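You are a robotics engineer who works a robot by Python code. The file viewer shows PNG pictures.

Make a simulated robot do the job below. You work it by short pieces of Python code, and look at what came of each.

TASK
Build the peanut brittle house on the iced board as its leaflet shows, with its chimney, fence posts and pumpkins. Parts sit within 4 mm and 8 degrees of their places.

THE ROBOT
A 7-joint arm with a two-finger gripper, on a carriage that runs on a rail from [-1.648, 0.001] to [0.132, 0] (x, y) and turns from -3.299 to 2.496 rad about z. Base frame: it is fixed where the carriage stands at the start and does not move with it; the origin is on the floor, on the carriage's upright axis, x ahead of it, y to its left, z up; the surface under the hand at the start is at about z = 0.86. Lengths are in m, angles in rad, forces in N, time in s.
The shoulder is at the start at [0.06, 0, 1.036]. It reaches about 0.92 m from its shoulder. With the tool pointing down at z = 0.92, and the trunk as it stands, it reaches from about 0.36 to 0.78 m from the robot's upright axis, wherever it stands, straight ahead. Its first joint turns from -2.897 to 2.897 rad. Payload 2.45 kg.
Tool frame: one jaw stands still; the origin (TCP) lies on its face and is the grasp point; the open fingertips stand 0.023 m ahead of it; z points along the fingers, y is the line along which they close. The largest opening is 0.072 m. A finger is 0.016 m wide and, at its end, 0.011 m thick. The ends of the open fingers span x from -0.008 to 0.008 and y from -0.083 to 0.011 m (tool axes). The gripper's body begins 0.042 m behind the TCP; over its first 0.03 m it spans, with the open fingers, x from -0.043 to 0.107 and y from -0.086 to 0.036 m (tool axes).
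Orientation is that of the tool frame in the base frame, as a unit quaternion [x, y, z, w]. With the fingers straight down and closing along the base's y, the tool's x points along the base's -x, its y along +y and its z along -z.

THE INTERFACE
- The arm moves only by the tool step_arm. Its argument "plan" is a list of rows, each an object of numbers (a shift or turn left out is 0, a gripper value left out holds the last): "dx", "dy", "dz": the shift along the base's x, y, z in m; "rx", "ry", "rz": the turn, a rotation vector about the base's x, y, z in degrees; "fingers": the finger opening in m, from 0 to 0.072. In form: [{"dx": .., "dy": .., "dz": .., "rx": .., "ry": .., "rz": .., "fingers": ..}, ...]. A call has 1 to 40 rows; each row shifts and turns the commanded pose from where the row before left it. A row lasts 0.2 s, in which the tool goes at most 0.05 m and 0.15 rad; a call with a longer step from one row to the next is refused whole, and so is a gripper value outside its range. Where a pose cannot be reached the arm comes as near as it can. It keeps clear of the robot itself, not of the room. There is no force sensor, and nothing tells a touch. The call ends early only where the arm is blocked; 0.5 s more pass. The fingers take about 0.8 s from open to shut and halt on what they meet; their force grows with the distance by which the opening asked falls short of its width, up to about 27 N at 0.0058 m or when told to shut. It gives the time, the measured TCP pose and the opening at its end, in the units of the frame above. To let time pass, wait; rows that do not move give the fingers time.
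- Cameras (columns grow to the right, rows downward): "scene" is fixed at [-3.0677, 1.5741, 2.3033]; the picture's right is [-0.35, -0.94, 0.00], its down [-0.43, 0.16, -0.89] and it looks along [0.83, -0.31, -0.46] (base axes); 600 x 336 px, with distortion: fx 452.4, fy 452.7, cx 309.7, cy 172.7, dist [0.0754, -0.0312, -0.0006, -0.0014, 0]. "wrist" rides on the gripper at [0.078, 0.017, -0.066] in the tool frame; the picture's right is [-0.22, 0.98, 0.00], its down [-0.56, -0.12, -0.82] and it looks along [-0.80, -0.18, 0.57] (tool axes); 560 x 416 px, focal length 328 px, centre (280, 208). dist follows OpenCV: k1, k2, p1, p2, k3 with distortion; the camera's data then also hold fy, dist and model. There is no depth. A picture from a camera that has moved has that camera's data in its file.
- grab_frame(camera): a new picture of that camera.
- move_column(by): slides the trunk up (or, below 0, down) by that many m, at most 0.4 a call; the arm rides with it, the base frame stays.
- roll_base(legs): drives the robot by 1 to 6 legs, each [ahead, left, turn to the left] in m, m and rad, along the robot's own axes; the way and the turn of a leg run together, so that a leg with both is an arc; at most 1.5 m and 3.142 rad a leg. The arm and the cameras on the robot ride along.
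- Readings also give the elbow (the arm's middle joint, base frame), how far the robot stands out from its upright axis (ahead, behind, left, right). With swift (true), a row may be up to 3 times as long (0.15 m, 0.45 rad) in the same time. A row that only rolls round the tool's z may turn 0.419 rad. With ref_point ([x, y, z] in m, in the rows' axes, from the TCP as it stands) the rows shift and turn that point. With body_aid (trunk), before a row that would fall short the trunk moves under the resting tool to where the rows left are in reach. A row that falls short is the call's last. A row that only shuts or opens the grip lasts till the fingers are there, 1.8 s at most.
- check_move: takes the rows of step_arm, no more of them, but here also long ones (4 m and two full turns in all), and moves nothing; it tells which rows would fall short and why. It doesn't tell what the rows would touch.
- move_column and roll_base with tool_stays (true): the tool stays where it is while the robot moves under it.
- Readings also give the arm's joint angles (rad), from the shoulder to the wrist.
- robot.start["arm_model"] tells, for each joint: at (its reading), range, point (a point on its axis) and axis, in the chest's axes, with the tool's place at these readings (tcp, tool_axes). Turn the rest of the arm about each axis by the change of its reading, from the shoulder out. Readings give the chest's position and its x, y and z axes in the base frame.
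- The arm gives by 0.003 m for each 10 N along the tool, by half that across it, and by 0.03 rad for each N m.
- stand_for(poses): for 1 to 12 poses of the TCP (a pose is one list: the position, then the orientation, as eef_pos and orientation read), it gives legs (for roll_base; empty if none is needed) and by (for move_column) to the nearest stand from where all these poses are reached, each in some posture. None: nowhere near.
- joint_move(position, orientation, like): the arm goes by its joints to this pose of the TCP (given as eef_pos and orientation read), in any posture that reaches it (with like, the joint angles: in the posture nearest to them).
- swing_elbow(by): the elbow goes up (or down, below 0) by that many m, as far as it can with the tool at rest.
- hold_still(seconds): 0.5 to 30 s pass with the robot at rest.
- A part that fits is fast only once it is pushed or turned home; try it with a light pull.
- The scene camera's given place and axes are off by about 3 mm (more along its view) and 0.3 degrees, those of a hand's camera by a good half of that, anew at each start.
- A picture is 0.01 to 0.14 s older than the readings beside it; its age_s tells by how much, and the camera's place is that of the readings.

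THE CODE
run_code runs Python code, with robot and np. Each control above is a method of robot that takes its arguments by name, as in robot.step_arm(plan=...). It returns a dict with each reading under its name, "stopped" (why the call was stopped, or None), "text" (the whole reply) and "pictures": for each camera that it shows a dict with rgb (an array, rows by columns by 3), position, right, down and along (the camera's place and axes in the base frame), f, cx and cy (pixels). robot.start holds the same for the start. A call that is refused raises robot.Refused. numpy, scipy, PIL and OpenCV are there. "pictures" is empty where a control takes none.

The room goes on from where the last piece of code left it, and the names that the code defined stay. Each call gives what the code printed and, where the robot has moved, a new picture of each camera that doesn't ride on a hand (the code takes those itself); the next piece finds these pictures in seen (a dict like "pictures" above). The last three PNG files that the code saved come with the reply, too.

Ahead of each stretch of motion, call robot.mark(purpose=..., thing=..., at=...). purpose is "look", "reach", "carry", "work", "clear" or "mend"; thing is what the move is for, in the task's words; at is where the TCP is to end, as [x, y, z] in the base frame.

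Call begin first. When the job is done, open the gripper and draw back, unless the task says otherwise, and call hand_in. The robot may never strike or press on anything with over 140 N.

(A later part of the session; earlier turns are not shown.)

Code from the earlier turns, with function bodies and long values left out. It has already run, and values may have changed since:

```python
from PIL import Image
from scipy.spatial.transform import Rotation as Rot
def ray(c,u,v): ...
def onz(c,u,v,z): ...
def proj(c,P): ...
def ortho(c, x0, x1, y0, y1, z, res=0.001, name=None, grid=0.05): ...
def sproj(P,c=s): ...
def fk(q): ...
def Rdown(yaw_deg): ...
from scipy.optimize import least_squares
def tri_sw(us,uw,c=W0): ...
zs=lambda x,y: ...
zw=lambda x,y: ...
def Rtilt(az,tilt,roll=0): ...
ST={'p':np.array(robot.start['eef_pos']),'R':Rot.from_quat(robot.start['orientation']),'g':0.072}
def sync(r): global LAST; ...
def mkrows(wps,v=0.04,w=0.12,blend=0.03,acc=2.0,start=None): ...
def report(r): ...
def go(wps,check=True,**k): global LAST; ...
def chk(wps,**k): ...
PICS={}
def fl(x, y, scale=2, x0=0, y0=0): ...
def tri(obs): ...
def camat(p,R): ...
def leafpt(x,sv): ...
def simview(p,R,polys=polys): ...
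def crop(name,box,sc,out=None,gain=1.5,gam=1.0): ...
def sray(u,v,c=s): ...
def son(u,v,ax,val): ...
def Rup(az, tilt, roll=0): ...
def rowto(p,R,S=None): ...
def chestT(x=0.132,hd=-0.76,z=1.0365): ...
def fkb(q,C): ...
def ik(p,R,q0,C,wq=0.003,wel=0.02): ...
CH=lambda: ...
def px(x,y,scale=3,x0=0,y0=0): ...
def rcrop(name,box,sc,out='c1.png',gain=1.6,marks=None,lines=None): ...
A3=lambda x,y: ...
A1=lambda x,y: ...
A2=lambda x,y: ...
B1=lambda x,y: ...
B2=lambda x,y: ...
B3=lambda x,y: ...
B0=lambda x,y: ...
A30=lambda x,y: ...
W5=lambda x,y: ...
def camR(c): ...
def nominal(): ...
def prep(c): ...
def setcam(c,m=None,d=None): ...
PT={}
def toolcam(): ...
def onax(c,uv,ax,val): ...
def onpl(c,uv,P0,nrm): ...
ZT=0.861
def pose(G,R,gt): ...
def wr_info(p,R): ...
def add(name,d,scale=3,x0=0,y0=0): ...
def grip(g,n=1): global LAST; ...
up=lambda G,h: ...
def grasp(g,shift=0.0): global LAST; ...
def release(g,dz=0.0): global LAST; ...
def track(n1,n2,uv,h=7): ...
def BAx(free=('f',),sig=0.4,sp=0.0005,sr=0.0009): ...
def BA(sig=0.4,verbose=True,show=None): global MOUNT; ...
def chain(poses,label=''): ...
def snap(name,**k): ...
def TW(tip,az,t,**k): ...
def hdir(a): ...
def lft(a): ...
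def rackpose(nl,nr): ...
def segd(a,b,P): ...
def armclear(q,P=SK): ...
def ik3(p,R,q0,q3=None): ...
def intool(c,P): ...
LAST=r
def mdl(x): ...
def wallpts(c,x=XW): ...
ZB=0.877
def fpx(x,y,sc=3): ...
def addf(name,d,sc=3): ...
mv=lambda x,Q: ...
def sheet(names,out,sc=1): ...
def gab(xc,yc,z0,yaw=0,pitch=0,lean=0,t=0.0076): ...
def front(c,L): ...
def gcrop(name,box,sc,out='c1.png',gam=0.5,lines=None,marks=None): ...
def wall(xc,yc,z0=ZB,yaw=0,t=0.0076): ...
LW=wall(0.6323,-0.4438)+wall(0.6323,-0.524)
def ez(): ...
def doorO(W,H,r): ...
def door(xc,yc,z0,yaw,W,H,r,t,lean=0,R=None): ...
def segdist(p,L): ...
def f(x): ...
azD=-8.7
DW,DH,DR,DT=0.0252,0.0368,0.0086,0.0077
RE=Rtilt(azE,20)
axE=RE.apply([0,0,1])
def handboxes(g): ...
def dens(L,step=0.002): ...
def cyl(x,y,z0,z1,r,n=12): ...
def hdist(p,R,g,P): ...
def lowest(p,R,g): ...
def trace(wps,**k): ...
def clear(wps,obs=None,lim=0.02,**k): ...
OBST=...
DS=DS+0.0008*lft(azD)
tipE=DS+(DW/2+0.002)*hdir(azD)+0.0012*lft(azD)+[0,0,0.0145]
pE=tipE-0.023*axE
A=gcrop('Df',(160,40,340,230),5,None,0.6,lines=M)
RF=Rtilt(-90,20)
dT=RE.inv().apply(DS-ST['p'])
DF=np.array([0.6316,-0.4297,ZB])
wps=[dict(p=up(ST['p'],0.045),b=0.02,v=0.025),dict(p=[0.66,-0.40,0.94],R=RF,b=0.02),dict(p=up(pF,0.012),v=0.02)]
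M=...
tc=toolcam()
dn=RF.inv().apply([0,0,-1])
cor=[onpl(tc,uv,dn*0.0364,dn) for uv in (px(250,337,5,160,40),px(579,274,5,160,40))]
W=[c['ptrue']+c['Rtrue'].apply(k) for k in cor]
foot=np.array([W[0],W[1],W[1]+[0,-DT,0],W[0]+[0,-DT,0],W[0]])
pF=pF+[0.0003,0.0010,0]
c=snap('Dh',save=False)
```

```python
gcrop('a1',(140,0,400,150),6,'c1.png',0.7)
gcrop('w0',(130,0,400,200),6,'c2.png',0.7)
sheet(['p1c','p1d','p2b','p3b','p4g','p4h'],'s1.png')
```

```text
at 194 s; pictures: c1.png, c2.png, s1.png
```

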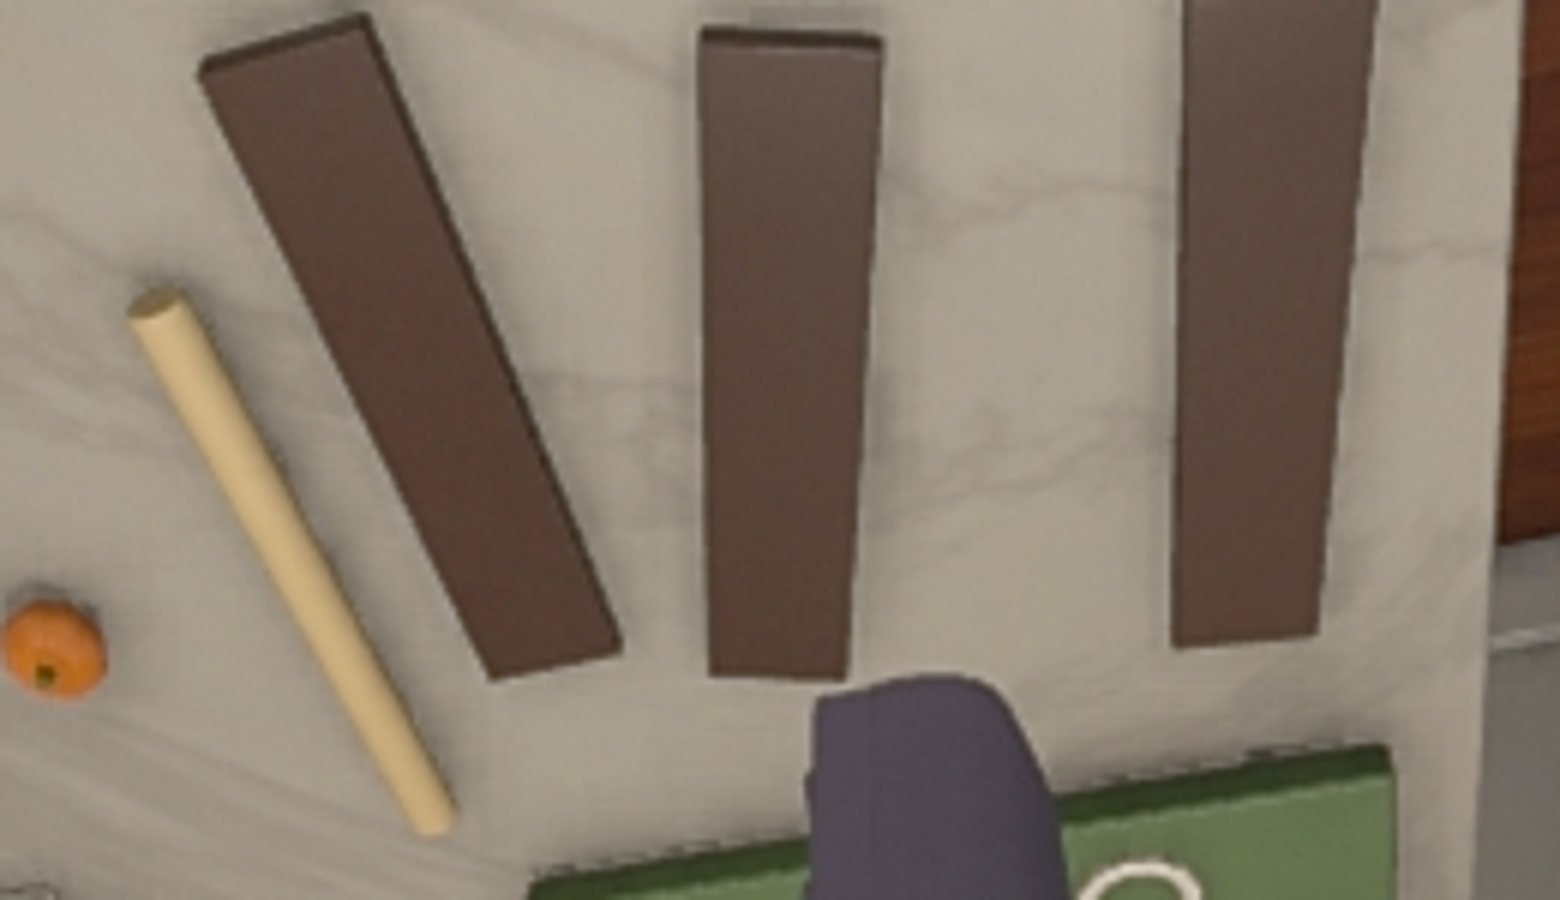

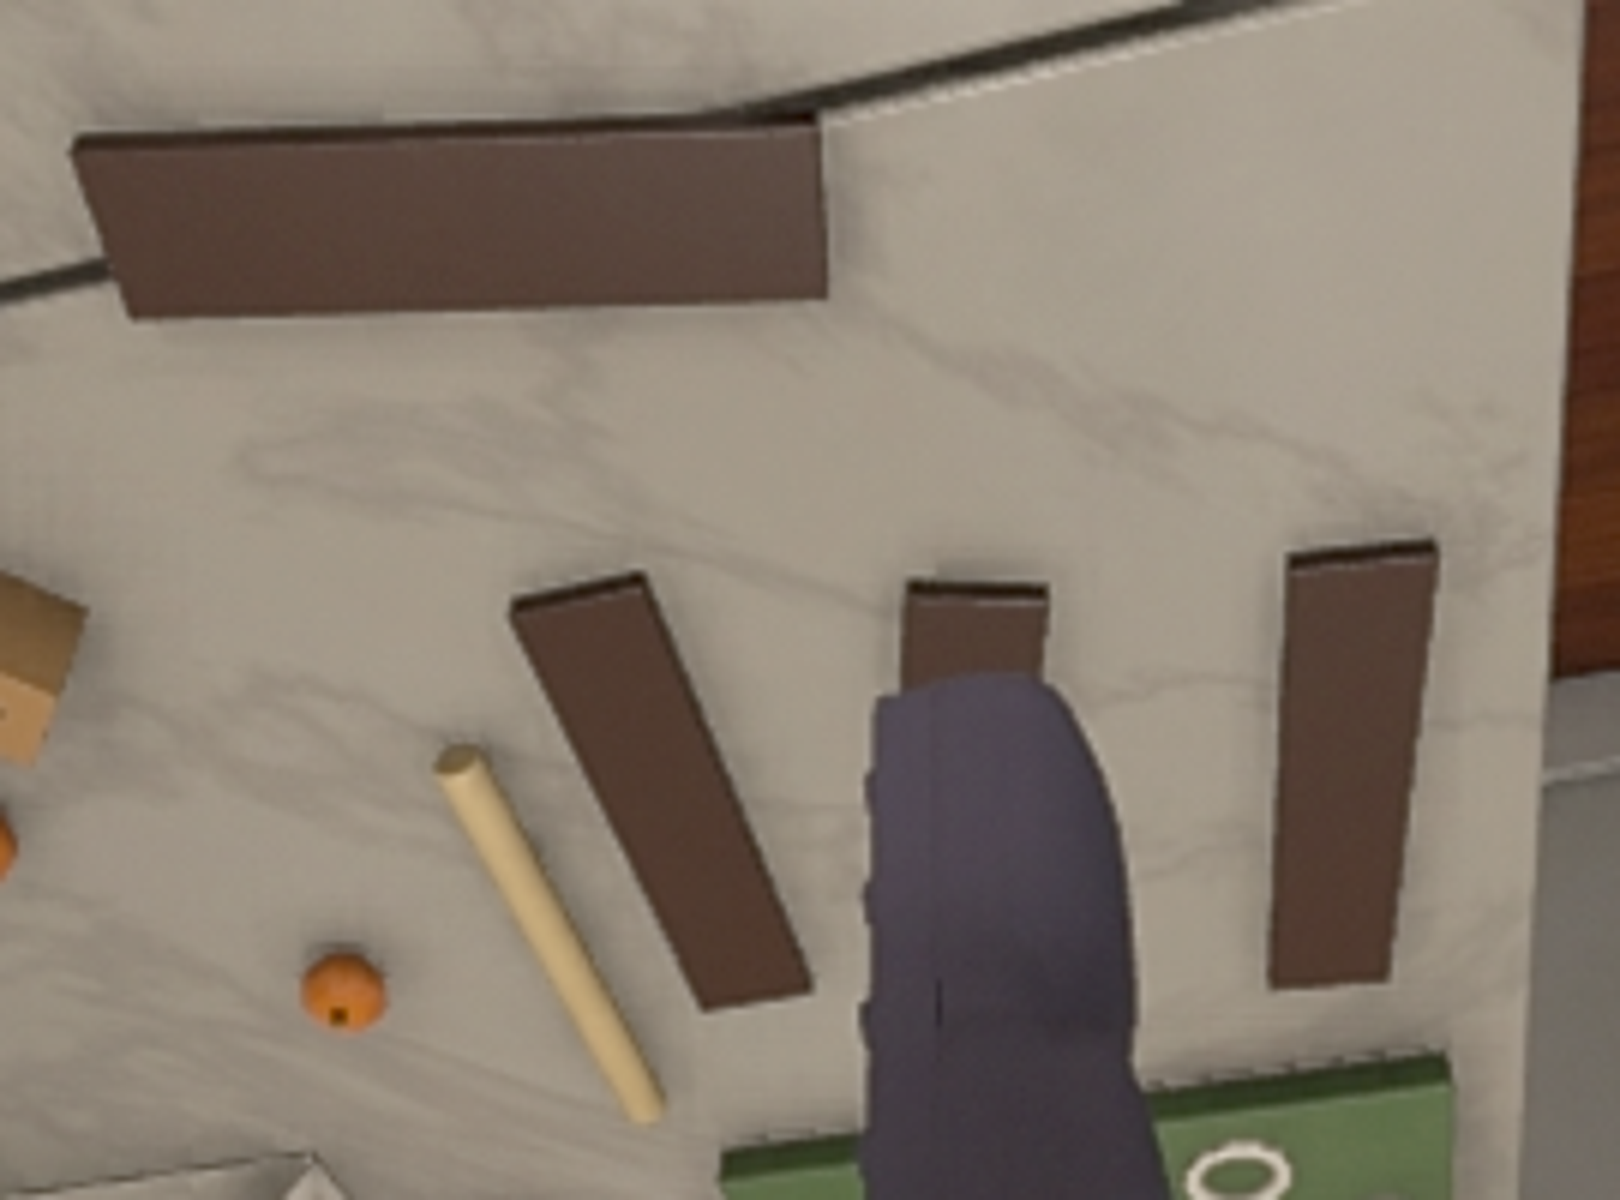

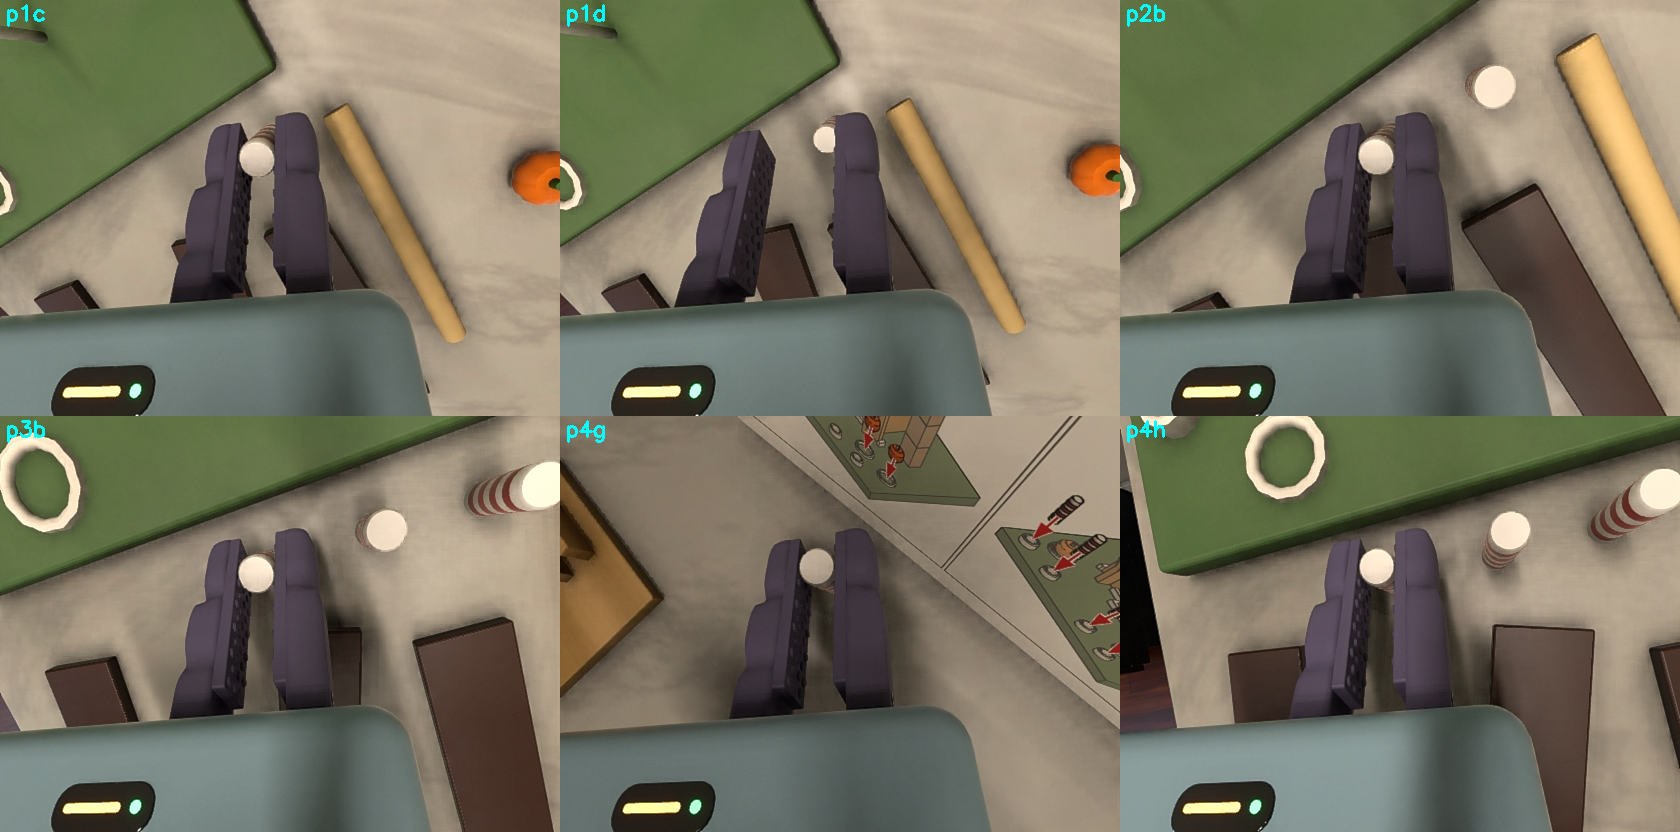

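```python
A=gcrop('p3b',(400,190,530,260),6,None,0.6);B=gcrop('p2b',(330,170,460,240),6,None,0.6)
C=gcrop('p4h',(360,190,490,260),6,None,0.6);D_=gcrop('p3b',(30,220,160,290),6,None,0.6)
Image.fromarray(np.vstack([np.hstack([A,B]),np.hstack([C,D_])])).save('c1.png')
for n,x0,pts in [('a1',140,dict(Cnl=(200,76),Cnr=(362,27),Cfr=(619,655),Cfl=(493,681),Bnl=(699,42),Bnr=(884,51),Bfr=(847,682),Bfl=(709,675),Afl=(1173,647),Afr=(1317,634))),
  ('w0',130,dict(D1=(73,153),D2=(820,126),D3=(828,297),D4=(133,320),Cnl=(511,616),Cnr=(641,587),Cfr=(810,994),Cfl=(705,1010),Bnl=(906,596),Bnr=(1048,601),Anl=(1287,570),Anr=(1437,554),Afr=(1388,983),Afl=(1270,989)))]:
    for k,p in pts.items(): print(n,k,onax(PICS[n],px(*p,6,x0,0),2,0.866))
```

```text
a1 Cnl [ 0.2436 -0.5546  0.866 ]
a1 Cnr [ 0.2422 -0.5204  0.866 ]
a1 Cfr [ 0.3915 -0.5173  0.866 ]
a1 Cfl [ 0.3923 -0.551   0.866 ]
a1 Bnl [ 0.2585 -0.4587  0.866 ]
a1 Bnr [ 0.2676 -0.4245  0.866 ]
a1 Bfr [ 0.4118 -0.4635  0.866 ]
a1 Bfl [ 0.4022 -0.497   0.866 ]
a1 Afl [ 0.4187 -0.3819  0.866 ]
a1 Afr [ 0.4224 -0.3469  0.866 ]
w0 D1 [ 0.1207 -0.5981  0.866 ]
w0 D2 [ 0.1479 -0.4512  0.866 ]
w0 D3 [ 0.182  -0.4582  0.866 ]
w0 D4 [ 0.1548 -0.6048  0.866 ]
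w0 Cnl [ 0.2435 -0.5542  0.866 ]
w0 Cnr [ 0.2424 -0.5203  0.866 ]
w0 Cfr [ 0.3915 -0.5173  0.866 ]
w0 Cfl [ 0.3916 -0.5505  0.866 ]
w0 Bnl [ 0.2587 -0.4583  0.866 ]
w0 Bnr [ 0.2675 -0.4248  0.866 ]
w0 Anl [ 0.2711 -0.3675  0.866 ]
w0 Anr [ 0.2743 -0.3325  0.866 ]
w0 Afr [ 0.4238 -0.3469  0.866 ]
w0 Afl [ 0.4189 -0.3815  0.866 ]
at 194 s; pictures: c1.png
```

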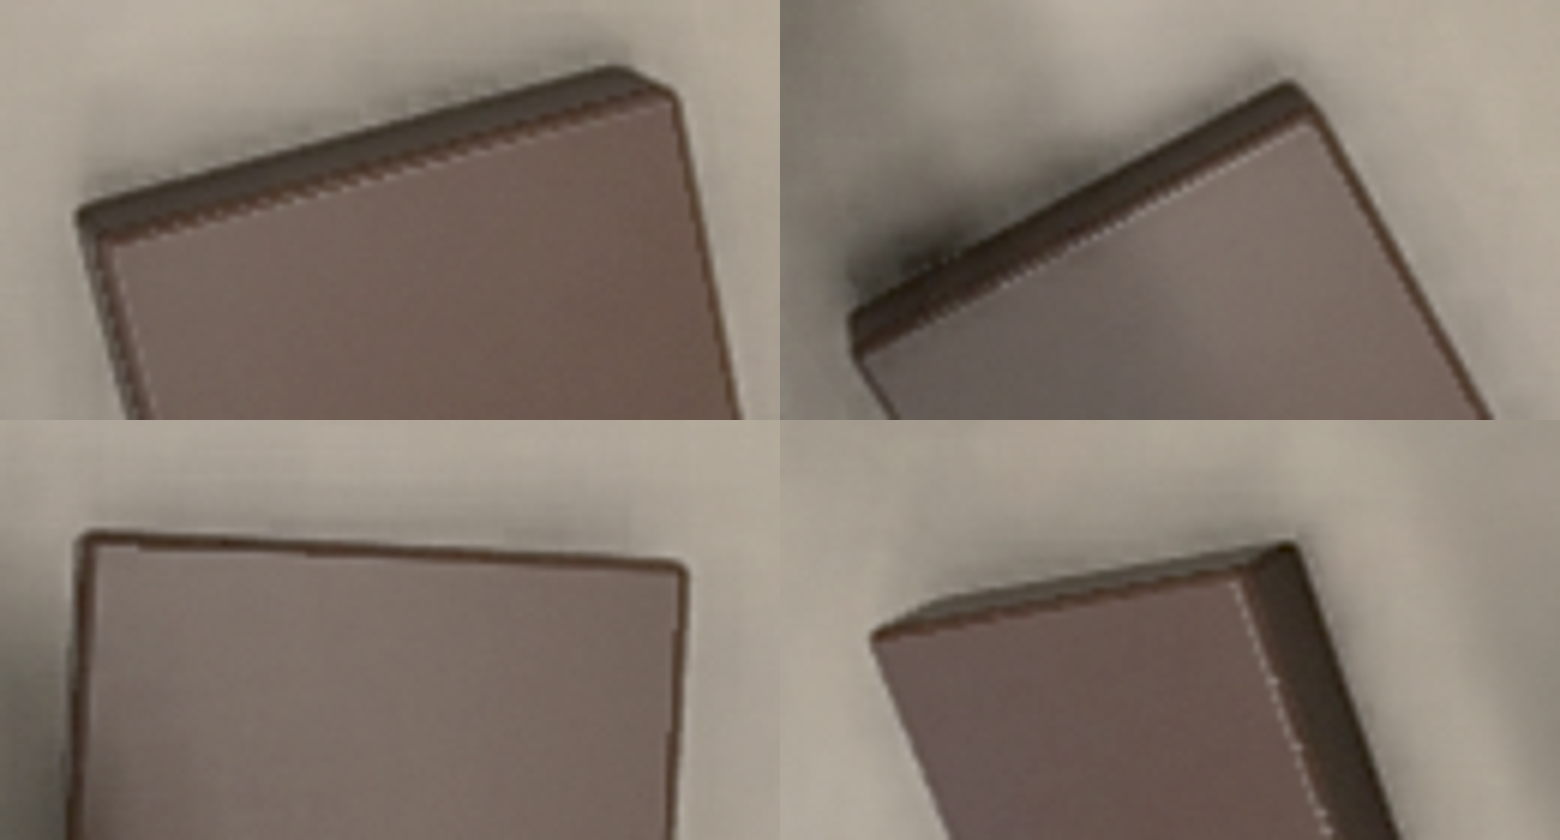

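```python
add('a1',dict(Cnl=(200,76),Cnr=(362,27),Cfr=(619,655),Cfl=(493,681),Bnl=(699,42),Bnr=(884,51),Bfr=(847,682),Bfl=(709,675),Afl=(1173,647),Afr=(1317,634)),6,140,0)
add('w0',dict(Cnl=(511,616),Cnr=(641,587),Cfr=(810,994),Cfl=(705,1010),Bnl=(906,596),Bnr=(1048,601),Afr=(1388,983),Afl=(1270,989)),6,130,0)
add('p3b',dict(Cfr=(97,238),Cfl=(678,91)),6,400,190)
add('p2b',dict(Cfr=(73,355),Cfl=(535,108)),6,330,170)
add('p4h',dict(Bfr=(82,113),Bfl=(689,143)),6,360,190)
add('p3b',dict(Afr=(90,215),Afl=(468,143)),6,30,220)
BA(verbose=False,show=['a1','w0','p3b','p2b','p4h','Cnl','Cnr','Cfr','Cfl','Bnl','Bnr','Bfr','Bfl','Afl','Afr'])
c=PICS['p3b']
for k,uv in (('Afl',px(517,120,6,30,220)),('Cfl',px(620,64,6,400,190))):
    r=least_squares(lambda z:proj(c,[PT[k][0],PT[k][1],z[0]])-uv,[0.86]);print(k,'thickness',PT[k][2]-r.x,r.fun)
```

```text
code35:24: RuntimeWarning: invalid value encountered in sqrt
  cov=np.linalg.pinv(r.jac.T@r.jac);sd=np.sqrt(np.diag(cov))
mount mm [0.   0.72 0.97] deg [ 0.14 -0.03 -0.04] sd [0.26 0.22 0.35] [0.04 0.04 0.04] cost 187.3 n 404
a1 [-0.5  0.6  0.6] [ 0.01 -0.05  0.03]
p2b [-0.4  0.3  0.1] [ 0.   -0.   -0.02]
p3b [ 0.4  0.8 -0.3] [0.02 0.   0.03]
p4h [ 0.9 -0.4 -0.2] [-0.    0.   -0.01]
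w0 [-0.1 -0.1 -0.1] [-0.03  0.01  0.02]
Cnl [ 0.2435 -0.5545  0.866 ] [0.1 0.1]
Cnr [ 0.2419 -0.5202  0.8667] [0. 0.]
Cfr [ 0.3906 -0.5164  0.8666] [0.5 0.5 0.6 0.5]
Cfl [ 0.3916 -0.5514  0.8671] [0.5 0.7 0.3 0.2]
Bnl [ 0.2581 -0.4584  0.8667] [0.1 0.1]
Bnr [ 0.2677 -0.4247  0.8657] [0.1 0.2]
Bfr [ 0.4118 -0.4629  0.8661] [0.3 0.1]
Bfl [ 0.4024 -0.4977  0.866 ] [0.4 0.1]
Afl [ 0.4191 -0.3818  0.8657] [0.1 0.1 0. ]
Afr [ 0.4221 -0.3471  0.8666] [0.2 0.3 0.1]
Afl thickness [0.0059] [-0.3642 -0.6343]
Cfl thickness [0.0069] [ 0.0424 -0.0889]
at 194 s; pictures: none, as the robot has not moved
```

```python
SL,SW,STH=0.149,0.0352,0.0063
SLABS=dict(A=(0.3467,-0.3572,-5.6),B=(0.335,-0.4609,-15.05),C=(0.3169,-0.5356,1.35),D=(0.1514,-0.5281,79.5))
ZT2=0.8603
def box(C,R,dx,dy,dz):
    v=lambda i,j,k:np.array(C)+R.apply([i*dx/2,j*dy/2,k*dz])
    top=[v(1,1,1),v(1,-1,1),v(-1,-1,1),v(-1,1,1),v(1,1,1)];bot=[v(1,1,0),v(1,-1,0),v(-1,-1,0),v(-1,1,0),v(1,1,0)]
    return [np.array(top),np.array(bot)]+[np.array([a,b]) for a,b in zip(top[:4],bot[:4])]
RZ=lambda a:Rot.from_euler('z',a,degrees=True)
RX=lambda a:Rot.from_euler('x',a,degrees=True)
def slabL(k): x,y,a=SLABS[k];return box([x,y,ZT2],RZ(a),SL,SW,STH)
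OBST['gables']=dens(gab(0.5767,-0.4845,ZB)+gab(0.6869,-0.4845,ZB))
OBST['door']=dens(door(0.6316,-0.4297,ZB,0,DW,DH,DR,DT))
HXc,HYc=0.6320,-0.4845;SLOPE=35.6
def seat(side,s,h=0.0):
    """slab frame (origin: centre of its underside) on side +1 front / -1 back; lower edge s up the slope from the hook, h above the slope"""
    R=RX(-side*SLOPE);u=R.apply([0,-side,0]);n=R.apply([0,0,1])
    C=np.array([HXc,HYc+side*0.0586,ZB+0.045])+u*(s+SW/2)+n*h
    return C,R,u,n
def slabgrip(flip,tau,off=0.0,h=0.0012,cl=0.0):
    """tool pose in the slab frame; flip 0: camera on the -x side, fixed jaw on +y; hand leans tau toward -x"""
    R=Rot.from_euler('y',-tau,degrees=True)*Rdown(180*flip);sg=-1 if flip else 1
    tip=np.array([off,sg*(SW/2+cl),h+0.008*np.sin(np.radians(abs(tau)))])
    return tip-0.023*R.apply([0,0,1]),R
def held(C,R,G): return np.array(C)+R.apply(G[0]),R*G[1]
for nm,side,s,G in [('front low',1,0.001,slabgrip(0,0)),('back low',-1,0.001,slabgrip(0,10,-0.016)),('front up',1,0.048,slabgrip(0,0)),('back up',-1,0.048,slabgrip(1,8,-0.012))]:
    for h in (0,0.02):
        C,R,u,n=seat(side,s,h);p,Rt=held(C,R,G);print(nm,h,p.round(4),wr_info(p,Rt))
x,y,a=SLABS['A'];pA,RA=held([x,y,ZT2],RZ(a),slabgrip(0,0,cl=0.002))
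p0=ST['p'].copy();axF=RF.apply([0,0,1])
wps=[dict(p=p0+[0.002,0,0]-0.003*axF,v=0.008,b=0.002),dict(p=p0+[0.003,0,0]-0.06*axF,b=0.02,v=0.03),dict(p=[0.38,-0.345,0.965],R=RA,g=0.046,b=0.03),dict(p=up(pA,0.035),v=0.025)]
S=dict(ST);S['g']=0.034
clear(wps,start=S,w=0.14);r=chk(wps,w=0.14)
```

```text
front low 0 [ 0.632  -0.4126  0.9423] wrist [ 0.632 -0.307  1.09 ] dist 0.5334
front low 0.02 [ 0.632  -0.401   0.9585] wrist [ 0.632 -0.295  1.106] dist 0.5296
back low 0 [ 0.612  -0.5284  0.9636] wrist [ 0.58  -0.632  1.109] dist 0.7223
back low 0.02 [ 0.612  -0.54    0.9799] wrist [ 0.58  -0.644  1.125] dist 0.7336
front up 0 [ 0.632  -0.4508  0.9696] wrist [ 0.632 -0.345  1.117] dist 0.5568
front up 0.02 [ 0.632  -0.4392  0.9859] wrist [ 0.632 -0.333  1.134] dist 0.5531
back up 0 [ 0.6168 -0.5187  0.9703] wrist [ 0.592 -0.623  1.117] dist 0.7220
back up 0.02 [ 0.6168 -0.5303  0.9866] wrist [ 0.592 -0.635  1.133] dist 0.7334
clearance: walls 14.5 mm (mov, row 0.0/17); gables 10.0 mm (mov, row 0.0/17); door 0.3 mm (fixtip, row 0.0/17) | lowest z 0.8888
17 rows
every row is in reach
at 194 s; pictures: scene
```

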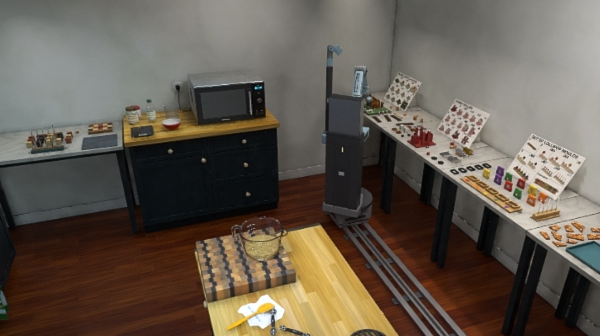

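```python
robot.mark(purpose='clear',thing='door',at=wps[1]['p'].tolist())
release(0.034)
c=snap('Di',save=False)
robot.mark(purpose='reach',thing='first lower roof slab',at=pA.tolist())
go(wps,w=0.14)
c=snap('Sa',save=False)
gcrop('Di',(160,60,340,230),5,'c2.png',0.6)
gcrop('Sa',(0,0,560,310),3,'c1.png',0.6,lines=front(c,slabL('A')+slabL('B')+slabL('C')),marks=[PT['ring3'],PT['ring2'],PT['sock4']])
```

```text
t 194.8 pos [0.6443, -0.4203, 0.9136] err mm [-0.2 -0.7  0.5] deg [-0.12  0.11  0.15] gap 0.0341 q [-0.185, 0.796, -0.04, 1.588, -0.649, 0.709, 1.162] chest z 1.0367 stopped None
t 198.6 pos [0.3479, -0.3365, 0.9195] err mm [-0.7  1.2  0. ] deg [ 0.35  0.1  -0.13] gap 0.0459 q [0.705, 0.456, 0.501, 2.381, -0.667, 0.48, -0.513] chest z 1.0348 stopped None
at 199 s; pictures: scene, c2.png, c1.png
```

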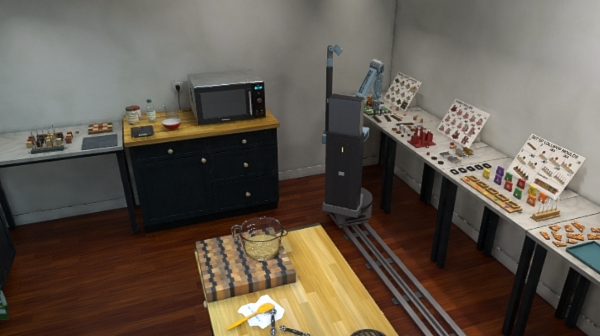

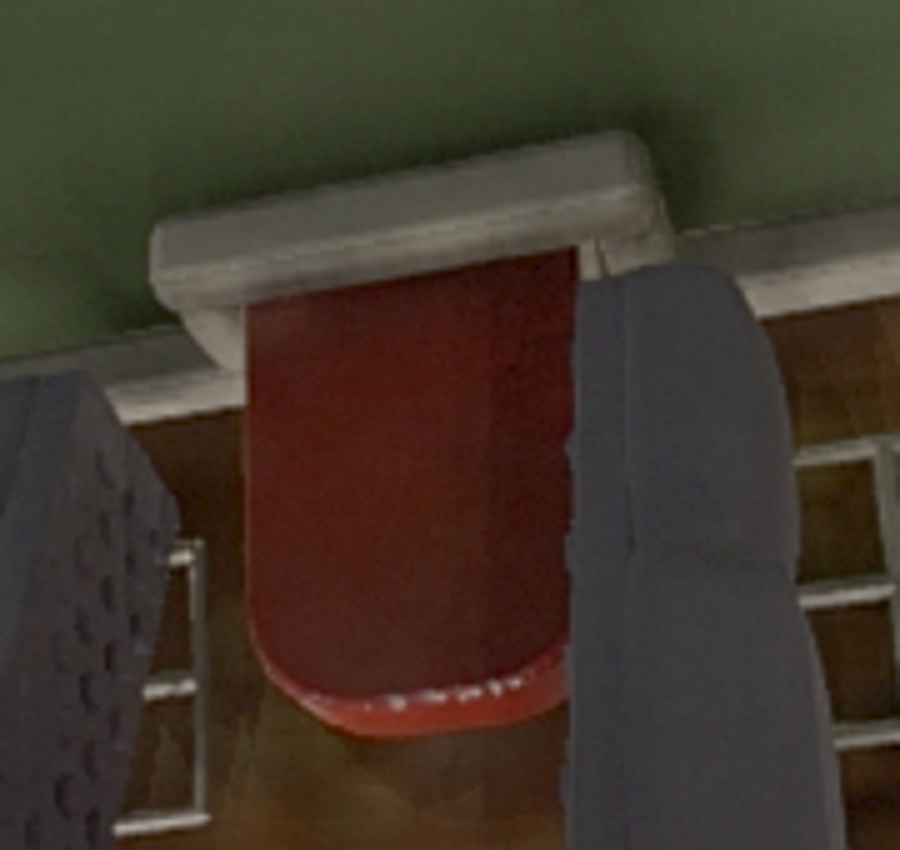

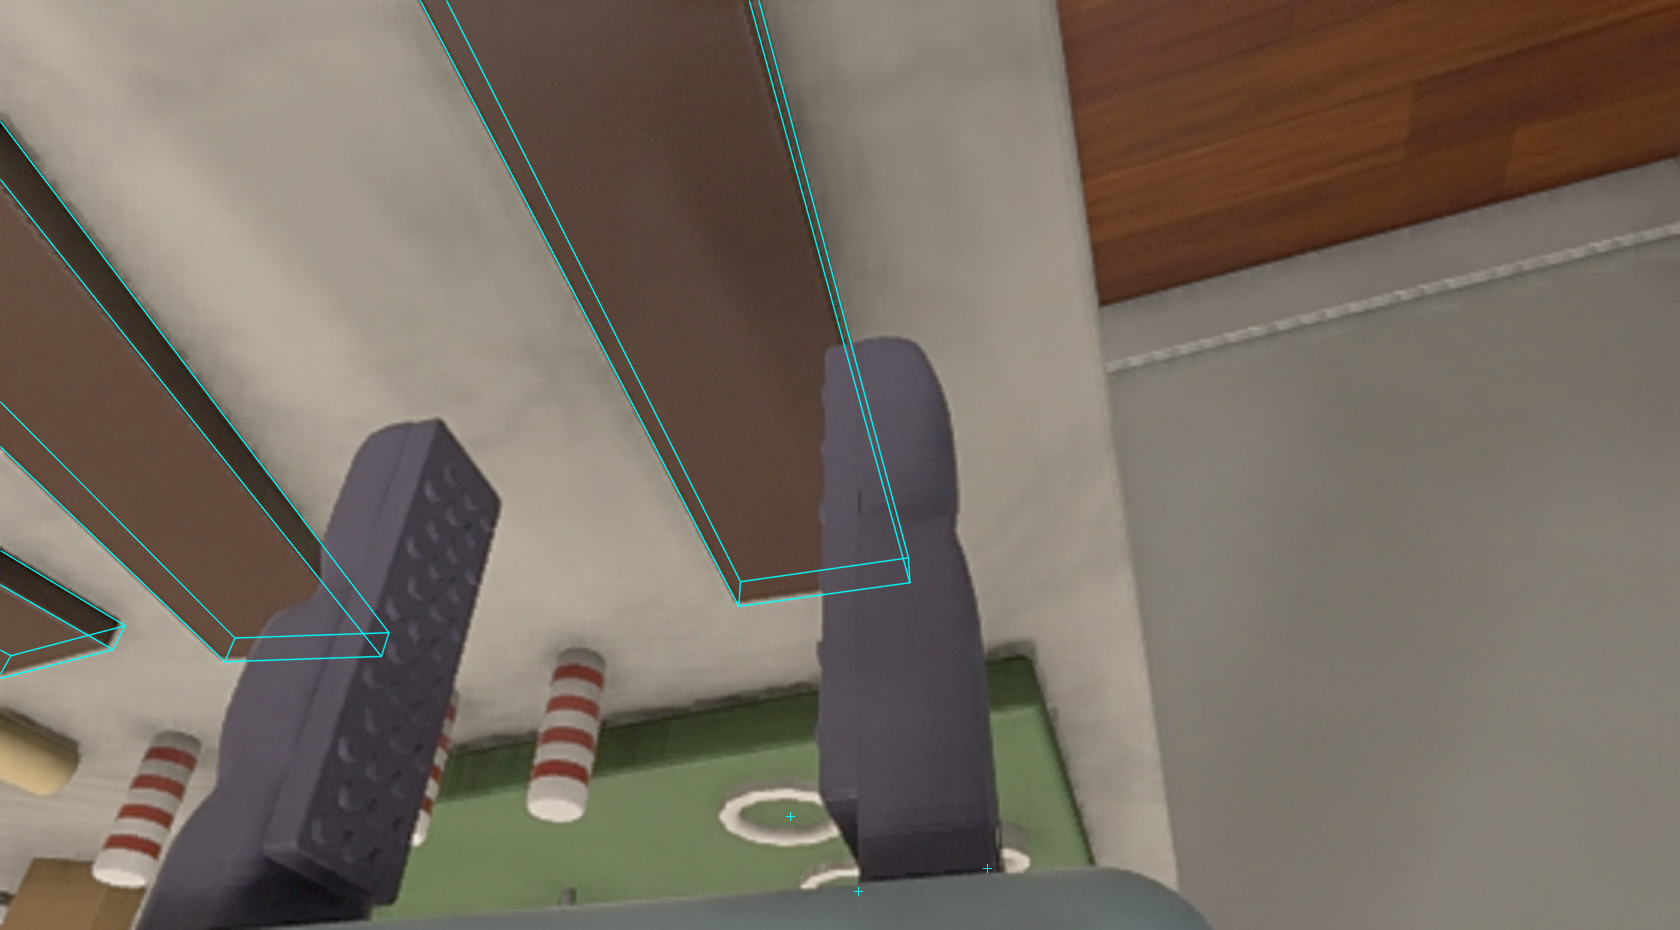

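```python
go([dict(p=pA,v=0.016)])
grasp(0.027,0.002)
c=snap('Sb',save=False)
gcrop('Sb',(100,0,400,280),4,'c1.png',0.6,lines=front(c,slabL('A')))
```

```text
t 199.7 pos [0.3479, -0.3381, 0.8868] err mm [-0.7 -0.4  2.3] deg [ 0.35  0.1  -0.24] gap 0.0459 q [0.613, 0.541, 0.391, 2.395, -0.773, 0.361, -0.354] chest z 1.0366 stopped None
t 200.6 pos [0.3472, -0.3384, 0.8851] err mm [-1.2  1.3  0.6] deg [ 0.35  0.1  -0.24] gap 0.0355 q [0.616, 0.543, 0.393, 2.388, -0.771, 0.367, -0.361] chest z 1.0365 stopped None
at 201 s; pictures: scene, c1.png
```

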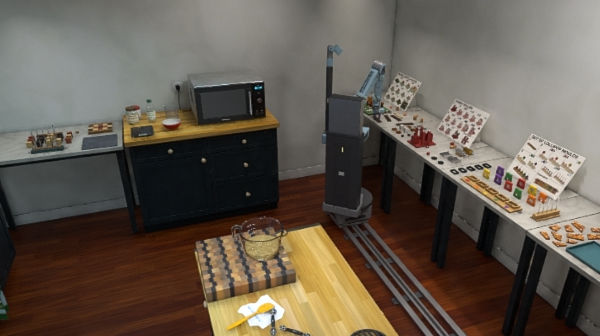

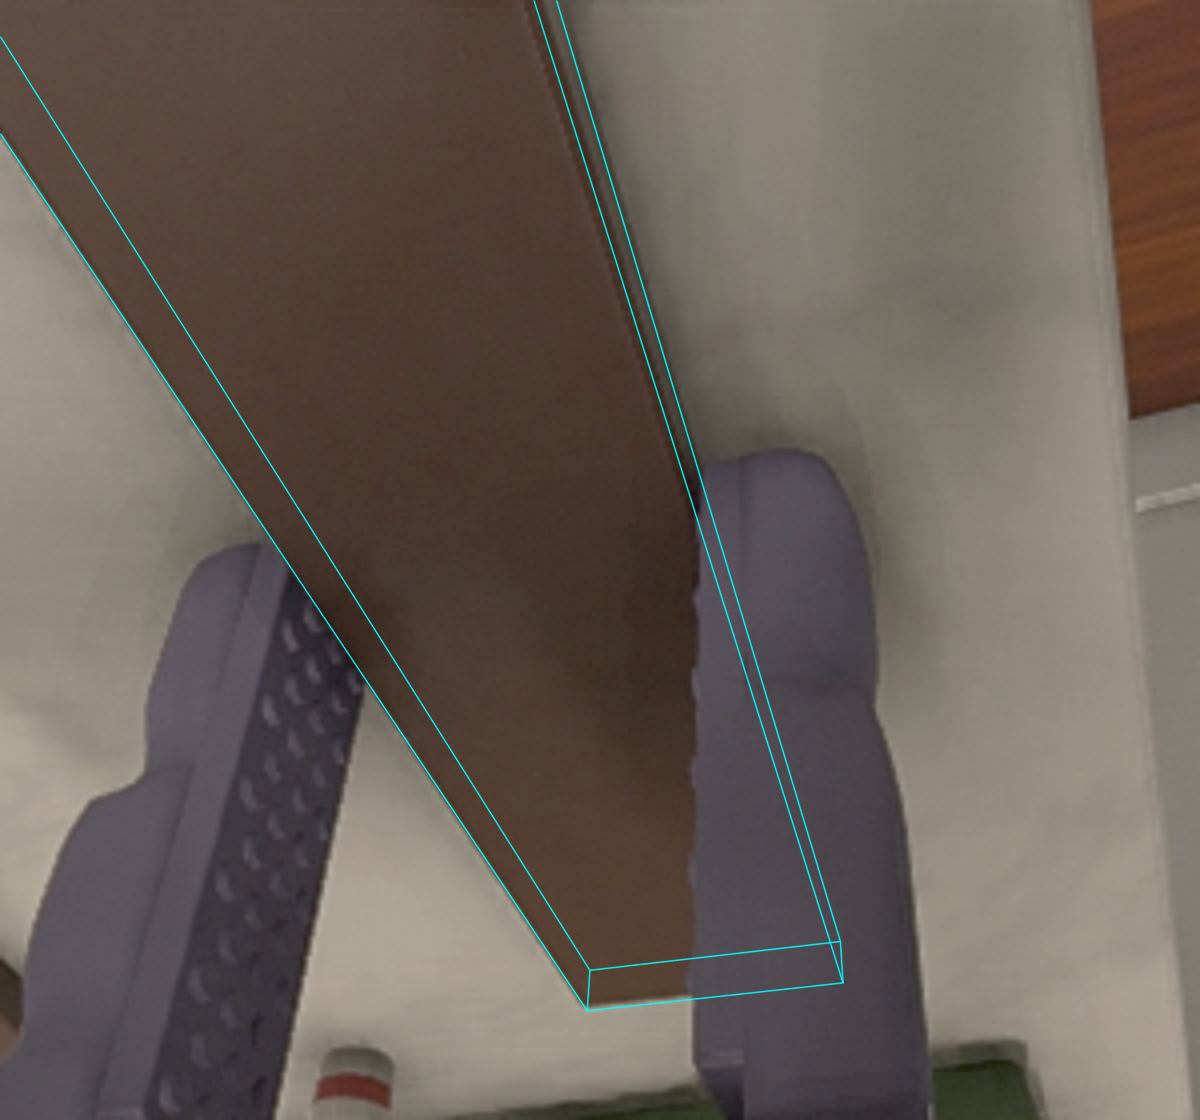

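```python
def clearH(wps,G,half=(SL/2,SW/2),hgt=STH,obs=None,lim=0.02,**k):
    T=trace(wps,**k);out=[];lo=np.array([-half[0],-half[1],0]);hi=np.array([half[0],half[1],hgt])
    for n,P in (obs or OBST).items():
        D=[]
        for p,R,g in T:
            Q=G[1].apply(R.inv().apply(P-p))+G[0];d=np.maximum(np.maximum(lo-Q,Q-hi),0);ins=np.minimum(Q-lo,hi-Q).min(1)
            D.append(np.where(ins>0,-ins,np.linalg.norm(d,axis=1)).min())
        i=int(np.argmin(D))
        if D[i]<lim: out.append('%s %.1f mm (row %.1f/%d)'%(n,D[i]*1000,i/3,len(T)//3))
    print('held part clearance:','; '.join(out))
GA=slabgrip(0,0,h=0.0016)
def at(side,s,h,G,**k):
    C,R,u,n=seat(side,s,h);p,Rt=held(C,R,G);return dict(p=p,R=Rt,**k)
w1=at(1,0.003,0.04,GA,b=0.02);w2=at(1,0.003,0.009,GA,v=0.02)
wps=[dict(p=up(ST['p'],0.07),v=0.025,b=0.03),w1,w2]
clear(wps);clearH(wps,GA);r=chk(wps,v=0.035)
```

```text
clearance: walls 16.6 mm (movtip, row 13.0/13); door 17.2 mm (fixtip, row 13.0/13) | lowest z 0.8615
held part clearance: walls 9.2 mm (row 13.0/13); gables 4.0 mm (row 13.0/13); door 17.5 mm (row 13.0/13)
14 rows
every row is in reach
at 201 s; pictures: scene
```

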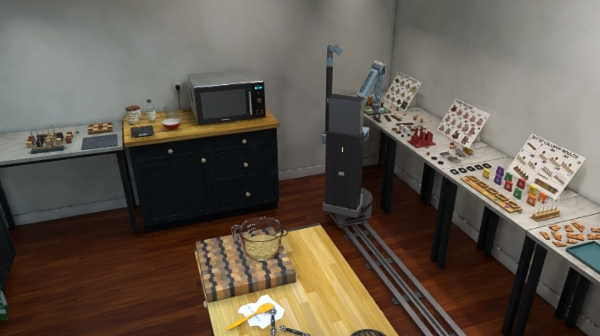

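```python
robot.mark(purpose='carry',thing='first lower roof slab',at=at(1,0.001,0,GA)['p'].tolist())
go(wps,v=0.035)
c=snap('Sc',save=False)
LG=gab(0.5767,-0.4845,ZB)+gab(0.6869,-0.4845,ZB)
def heldL(c,G,dims=(SL,SW,STH)):
    Rs=c['Rtrue']*G[1].inv();C=c['ptrue']-Rs.apply(G[0]);return box(C,Rs,*dims)
gcrop('Sc',(0,0,560,310),3,'c2.png',0.6)
gcrop('Sc',(100,0,400,280),4,'c1.png',0.6,lines=front(c,LG+heldL(c,GA)))
```

```text
t 203.9 pos [0.633, -0.4086, 0.9509] err mm [ 1.   0.2 -0.2] deg [ 0.32 -0.18 -0.18] gap 0.0355 q [-0.11, 0.705, 0.175, 1.74, -1.358, 0.829, 0.169] chest z 1.0357 stopped None
at 204 s; pictures: scene, c2.png, c1.png
```

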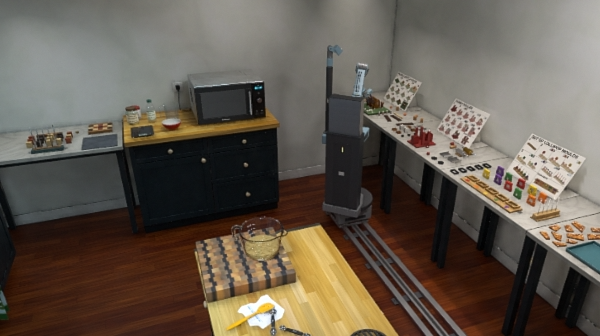

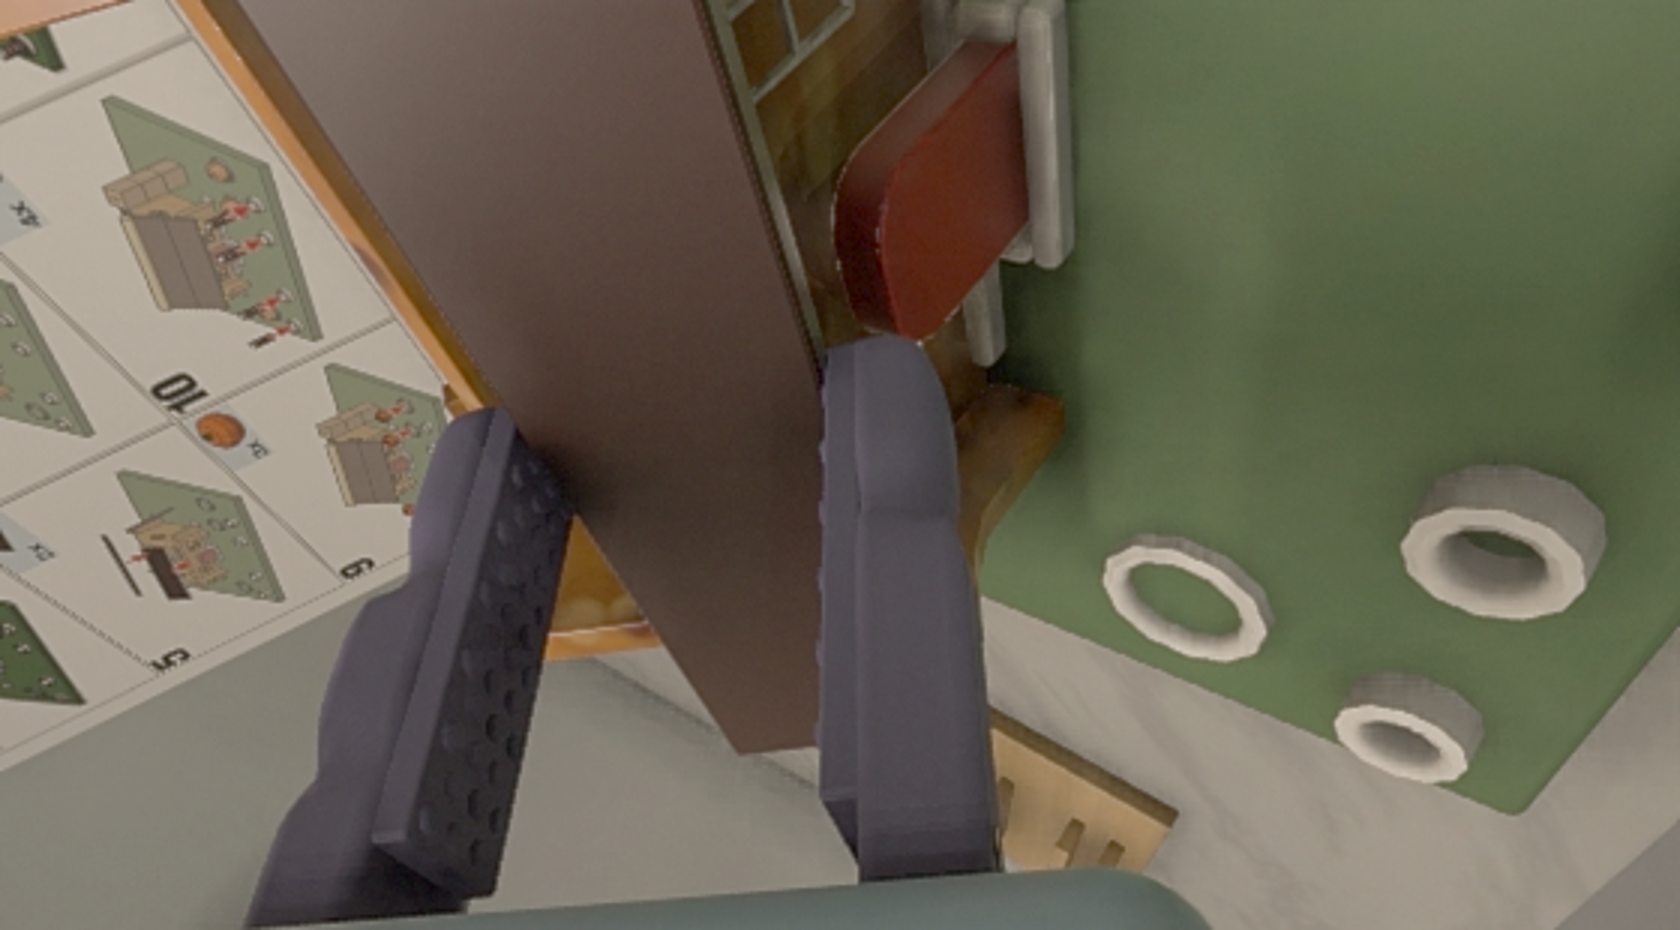

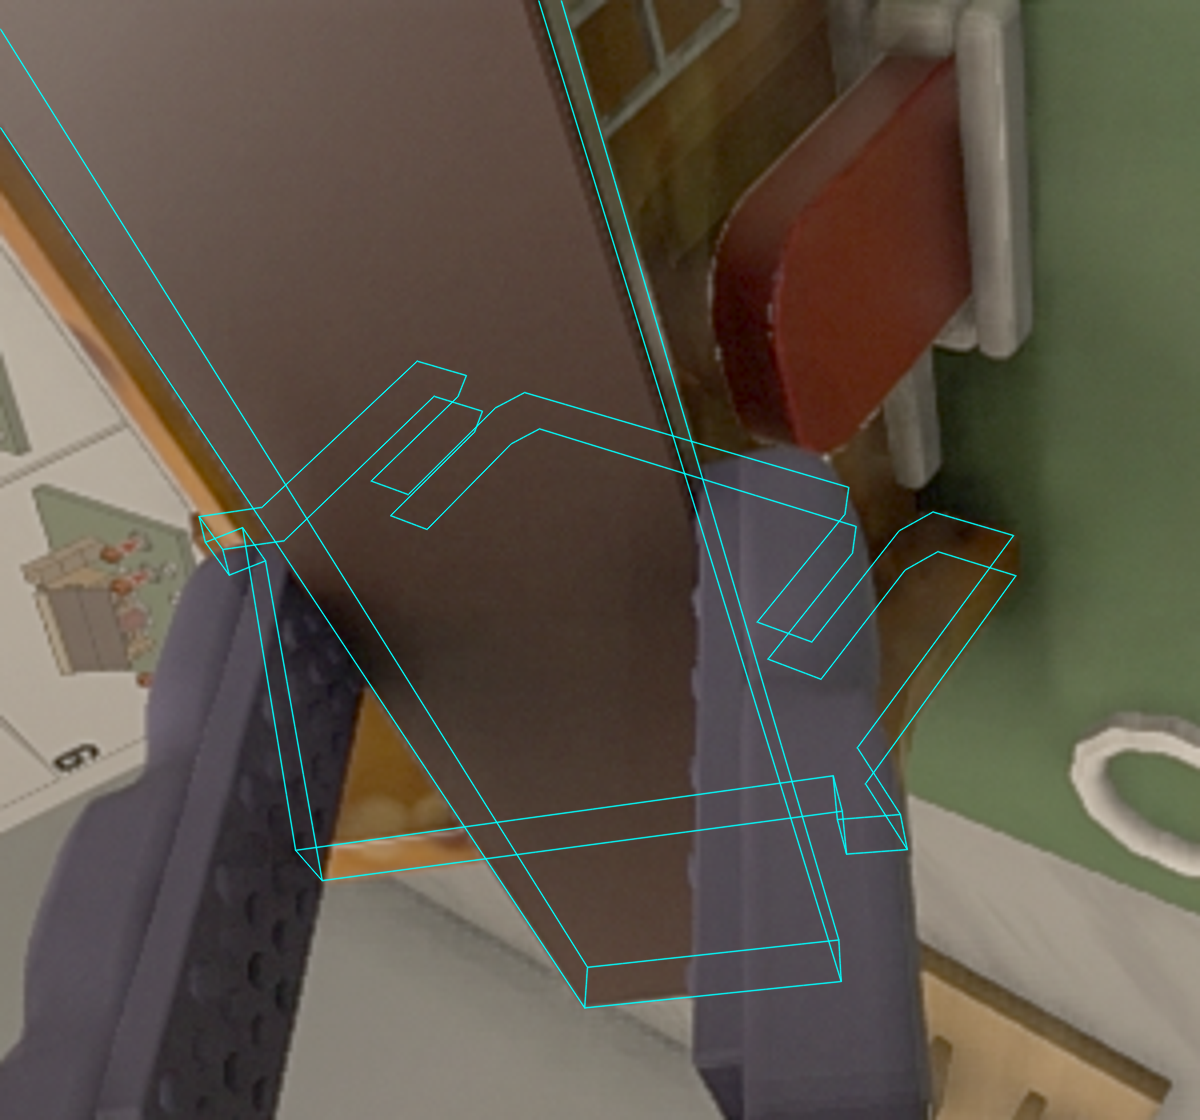

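```python
go([at(1,0.0025,0.001,GA,v=0.008,b=0.001),at(1,0.0005,0.0002,GA,v=0.004)])
c=snap('Sd',save=False)
robot.mark(purpose='clear',thing='first lower roof slab',at=at(1,-0.002,0.04,GA)['p'].tolist())
release(0.044)
c=snap('Se',save=False)
C,R,u,n=seat(1,0)
A=gcrop('Sd',(100,0,400,280),3,None,0.6);B=gcrop('Se',(100,0,400,280),3,None,0.6,lines=front(c,box(C,R,SL,SW,STH)))
Image.fromarray(np.hstack([A,B])).save('c1.png')
```

```text
t 204.7 pos [0.633, -0.4103, 0.9451] err mm [1.  1.6 2.6] deg [ 0.22 -0.25 -0.04] gap 0.0355 q [-0.112, 0.717, 0.168, 1.74, -1.367, 0.817, 0.185] chest z 1.0357 stopped None
t 205.2 pos [0.6309, -0.4108, 0.9417] err mm [-1.1  1.1 -0.8] deg [ 0.22 -0.25 -0.04] gap 0.044 q [-0.112, 0.721, 0.166, 1.74, -1.37, 0.813, 0.192] chest z 1.0356 stopped None
at 205 s; pictures: scene, c1.png
```

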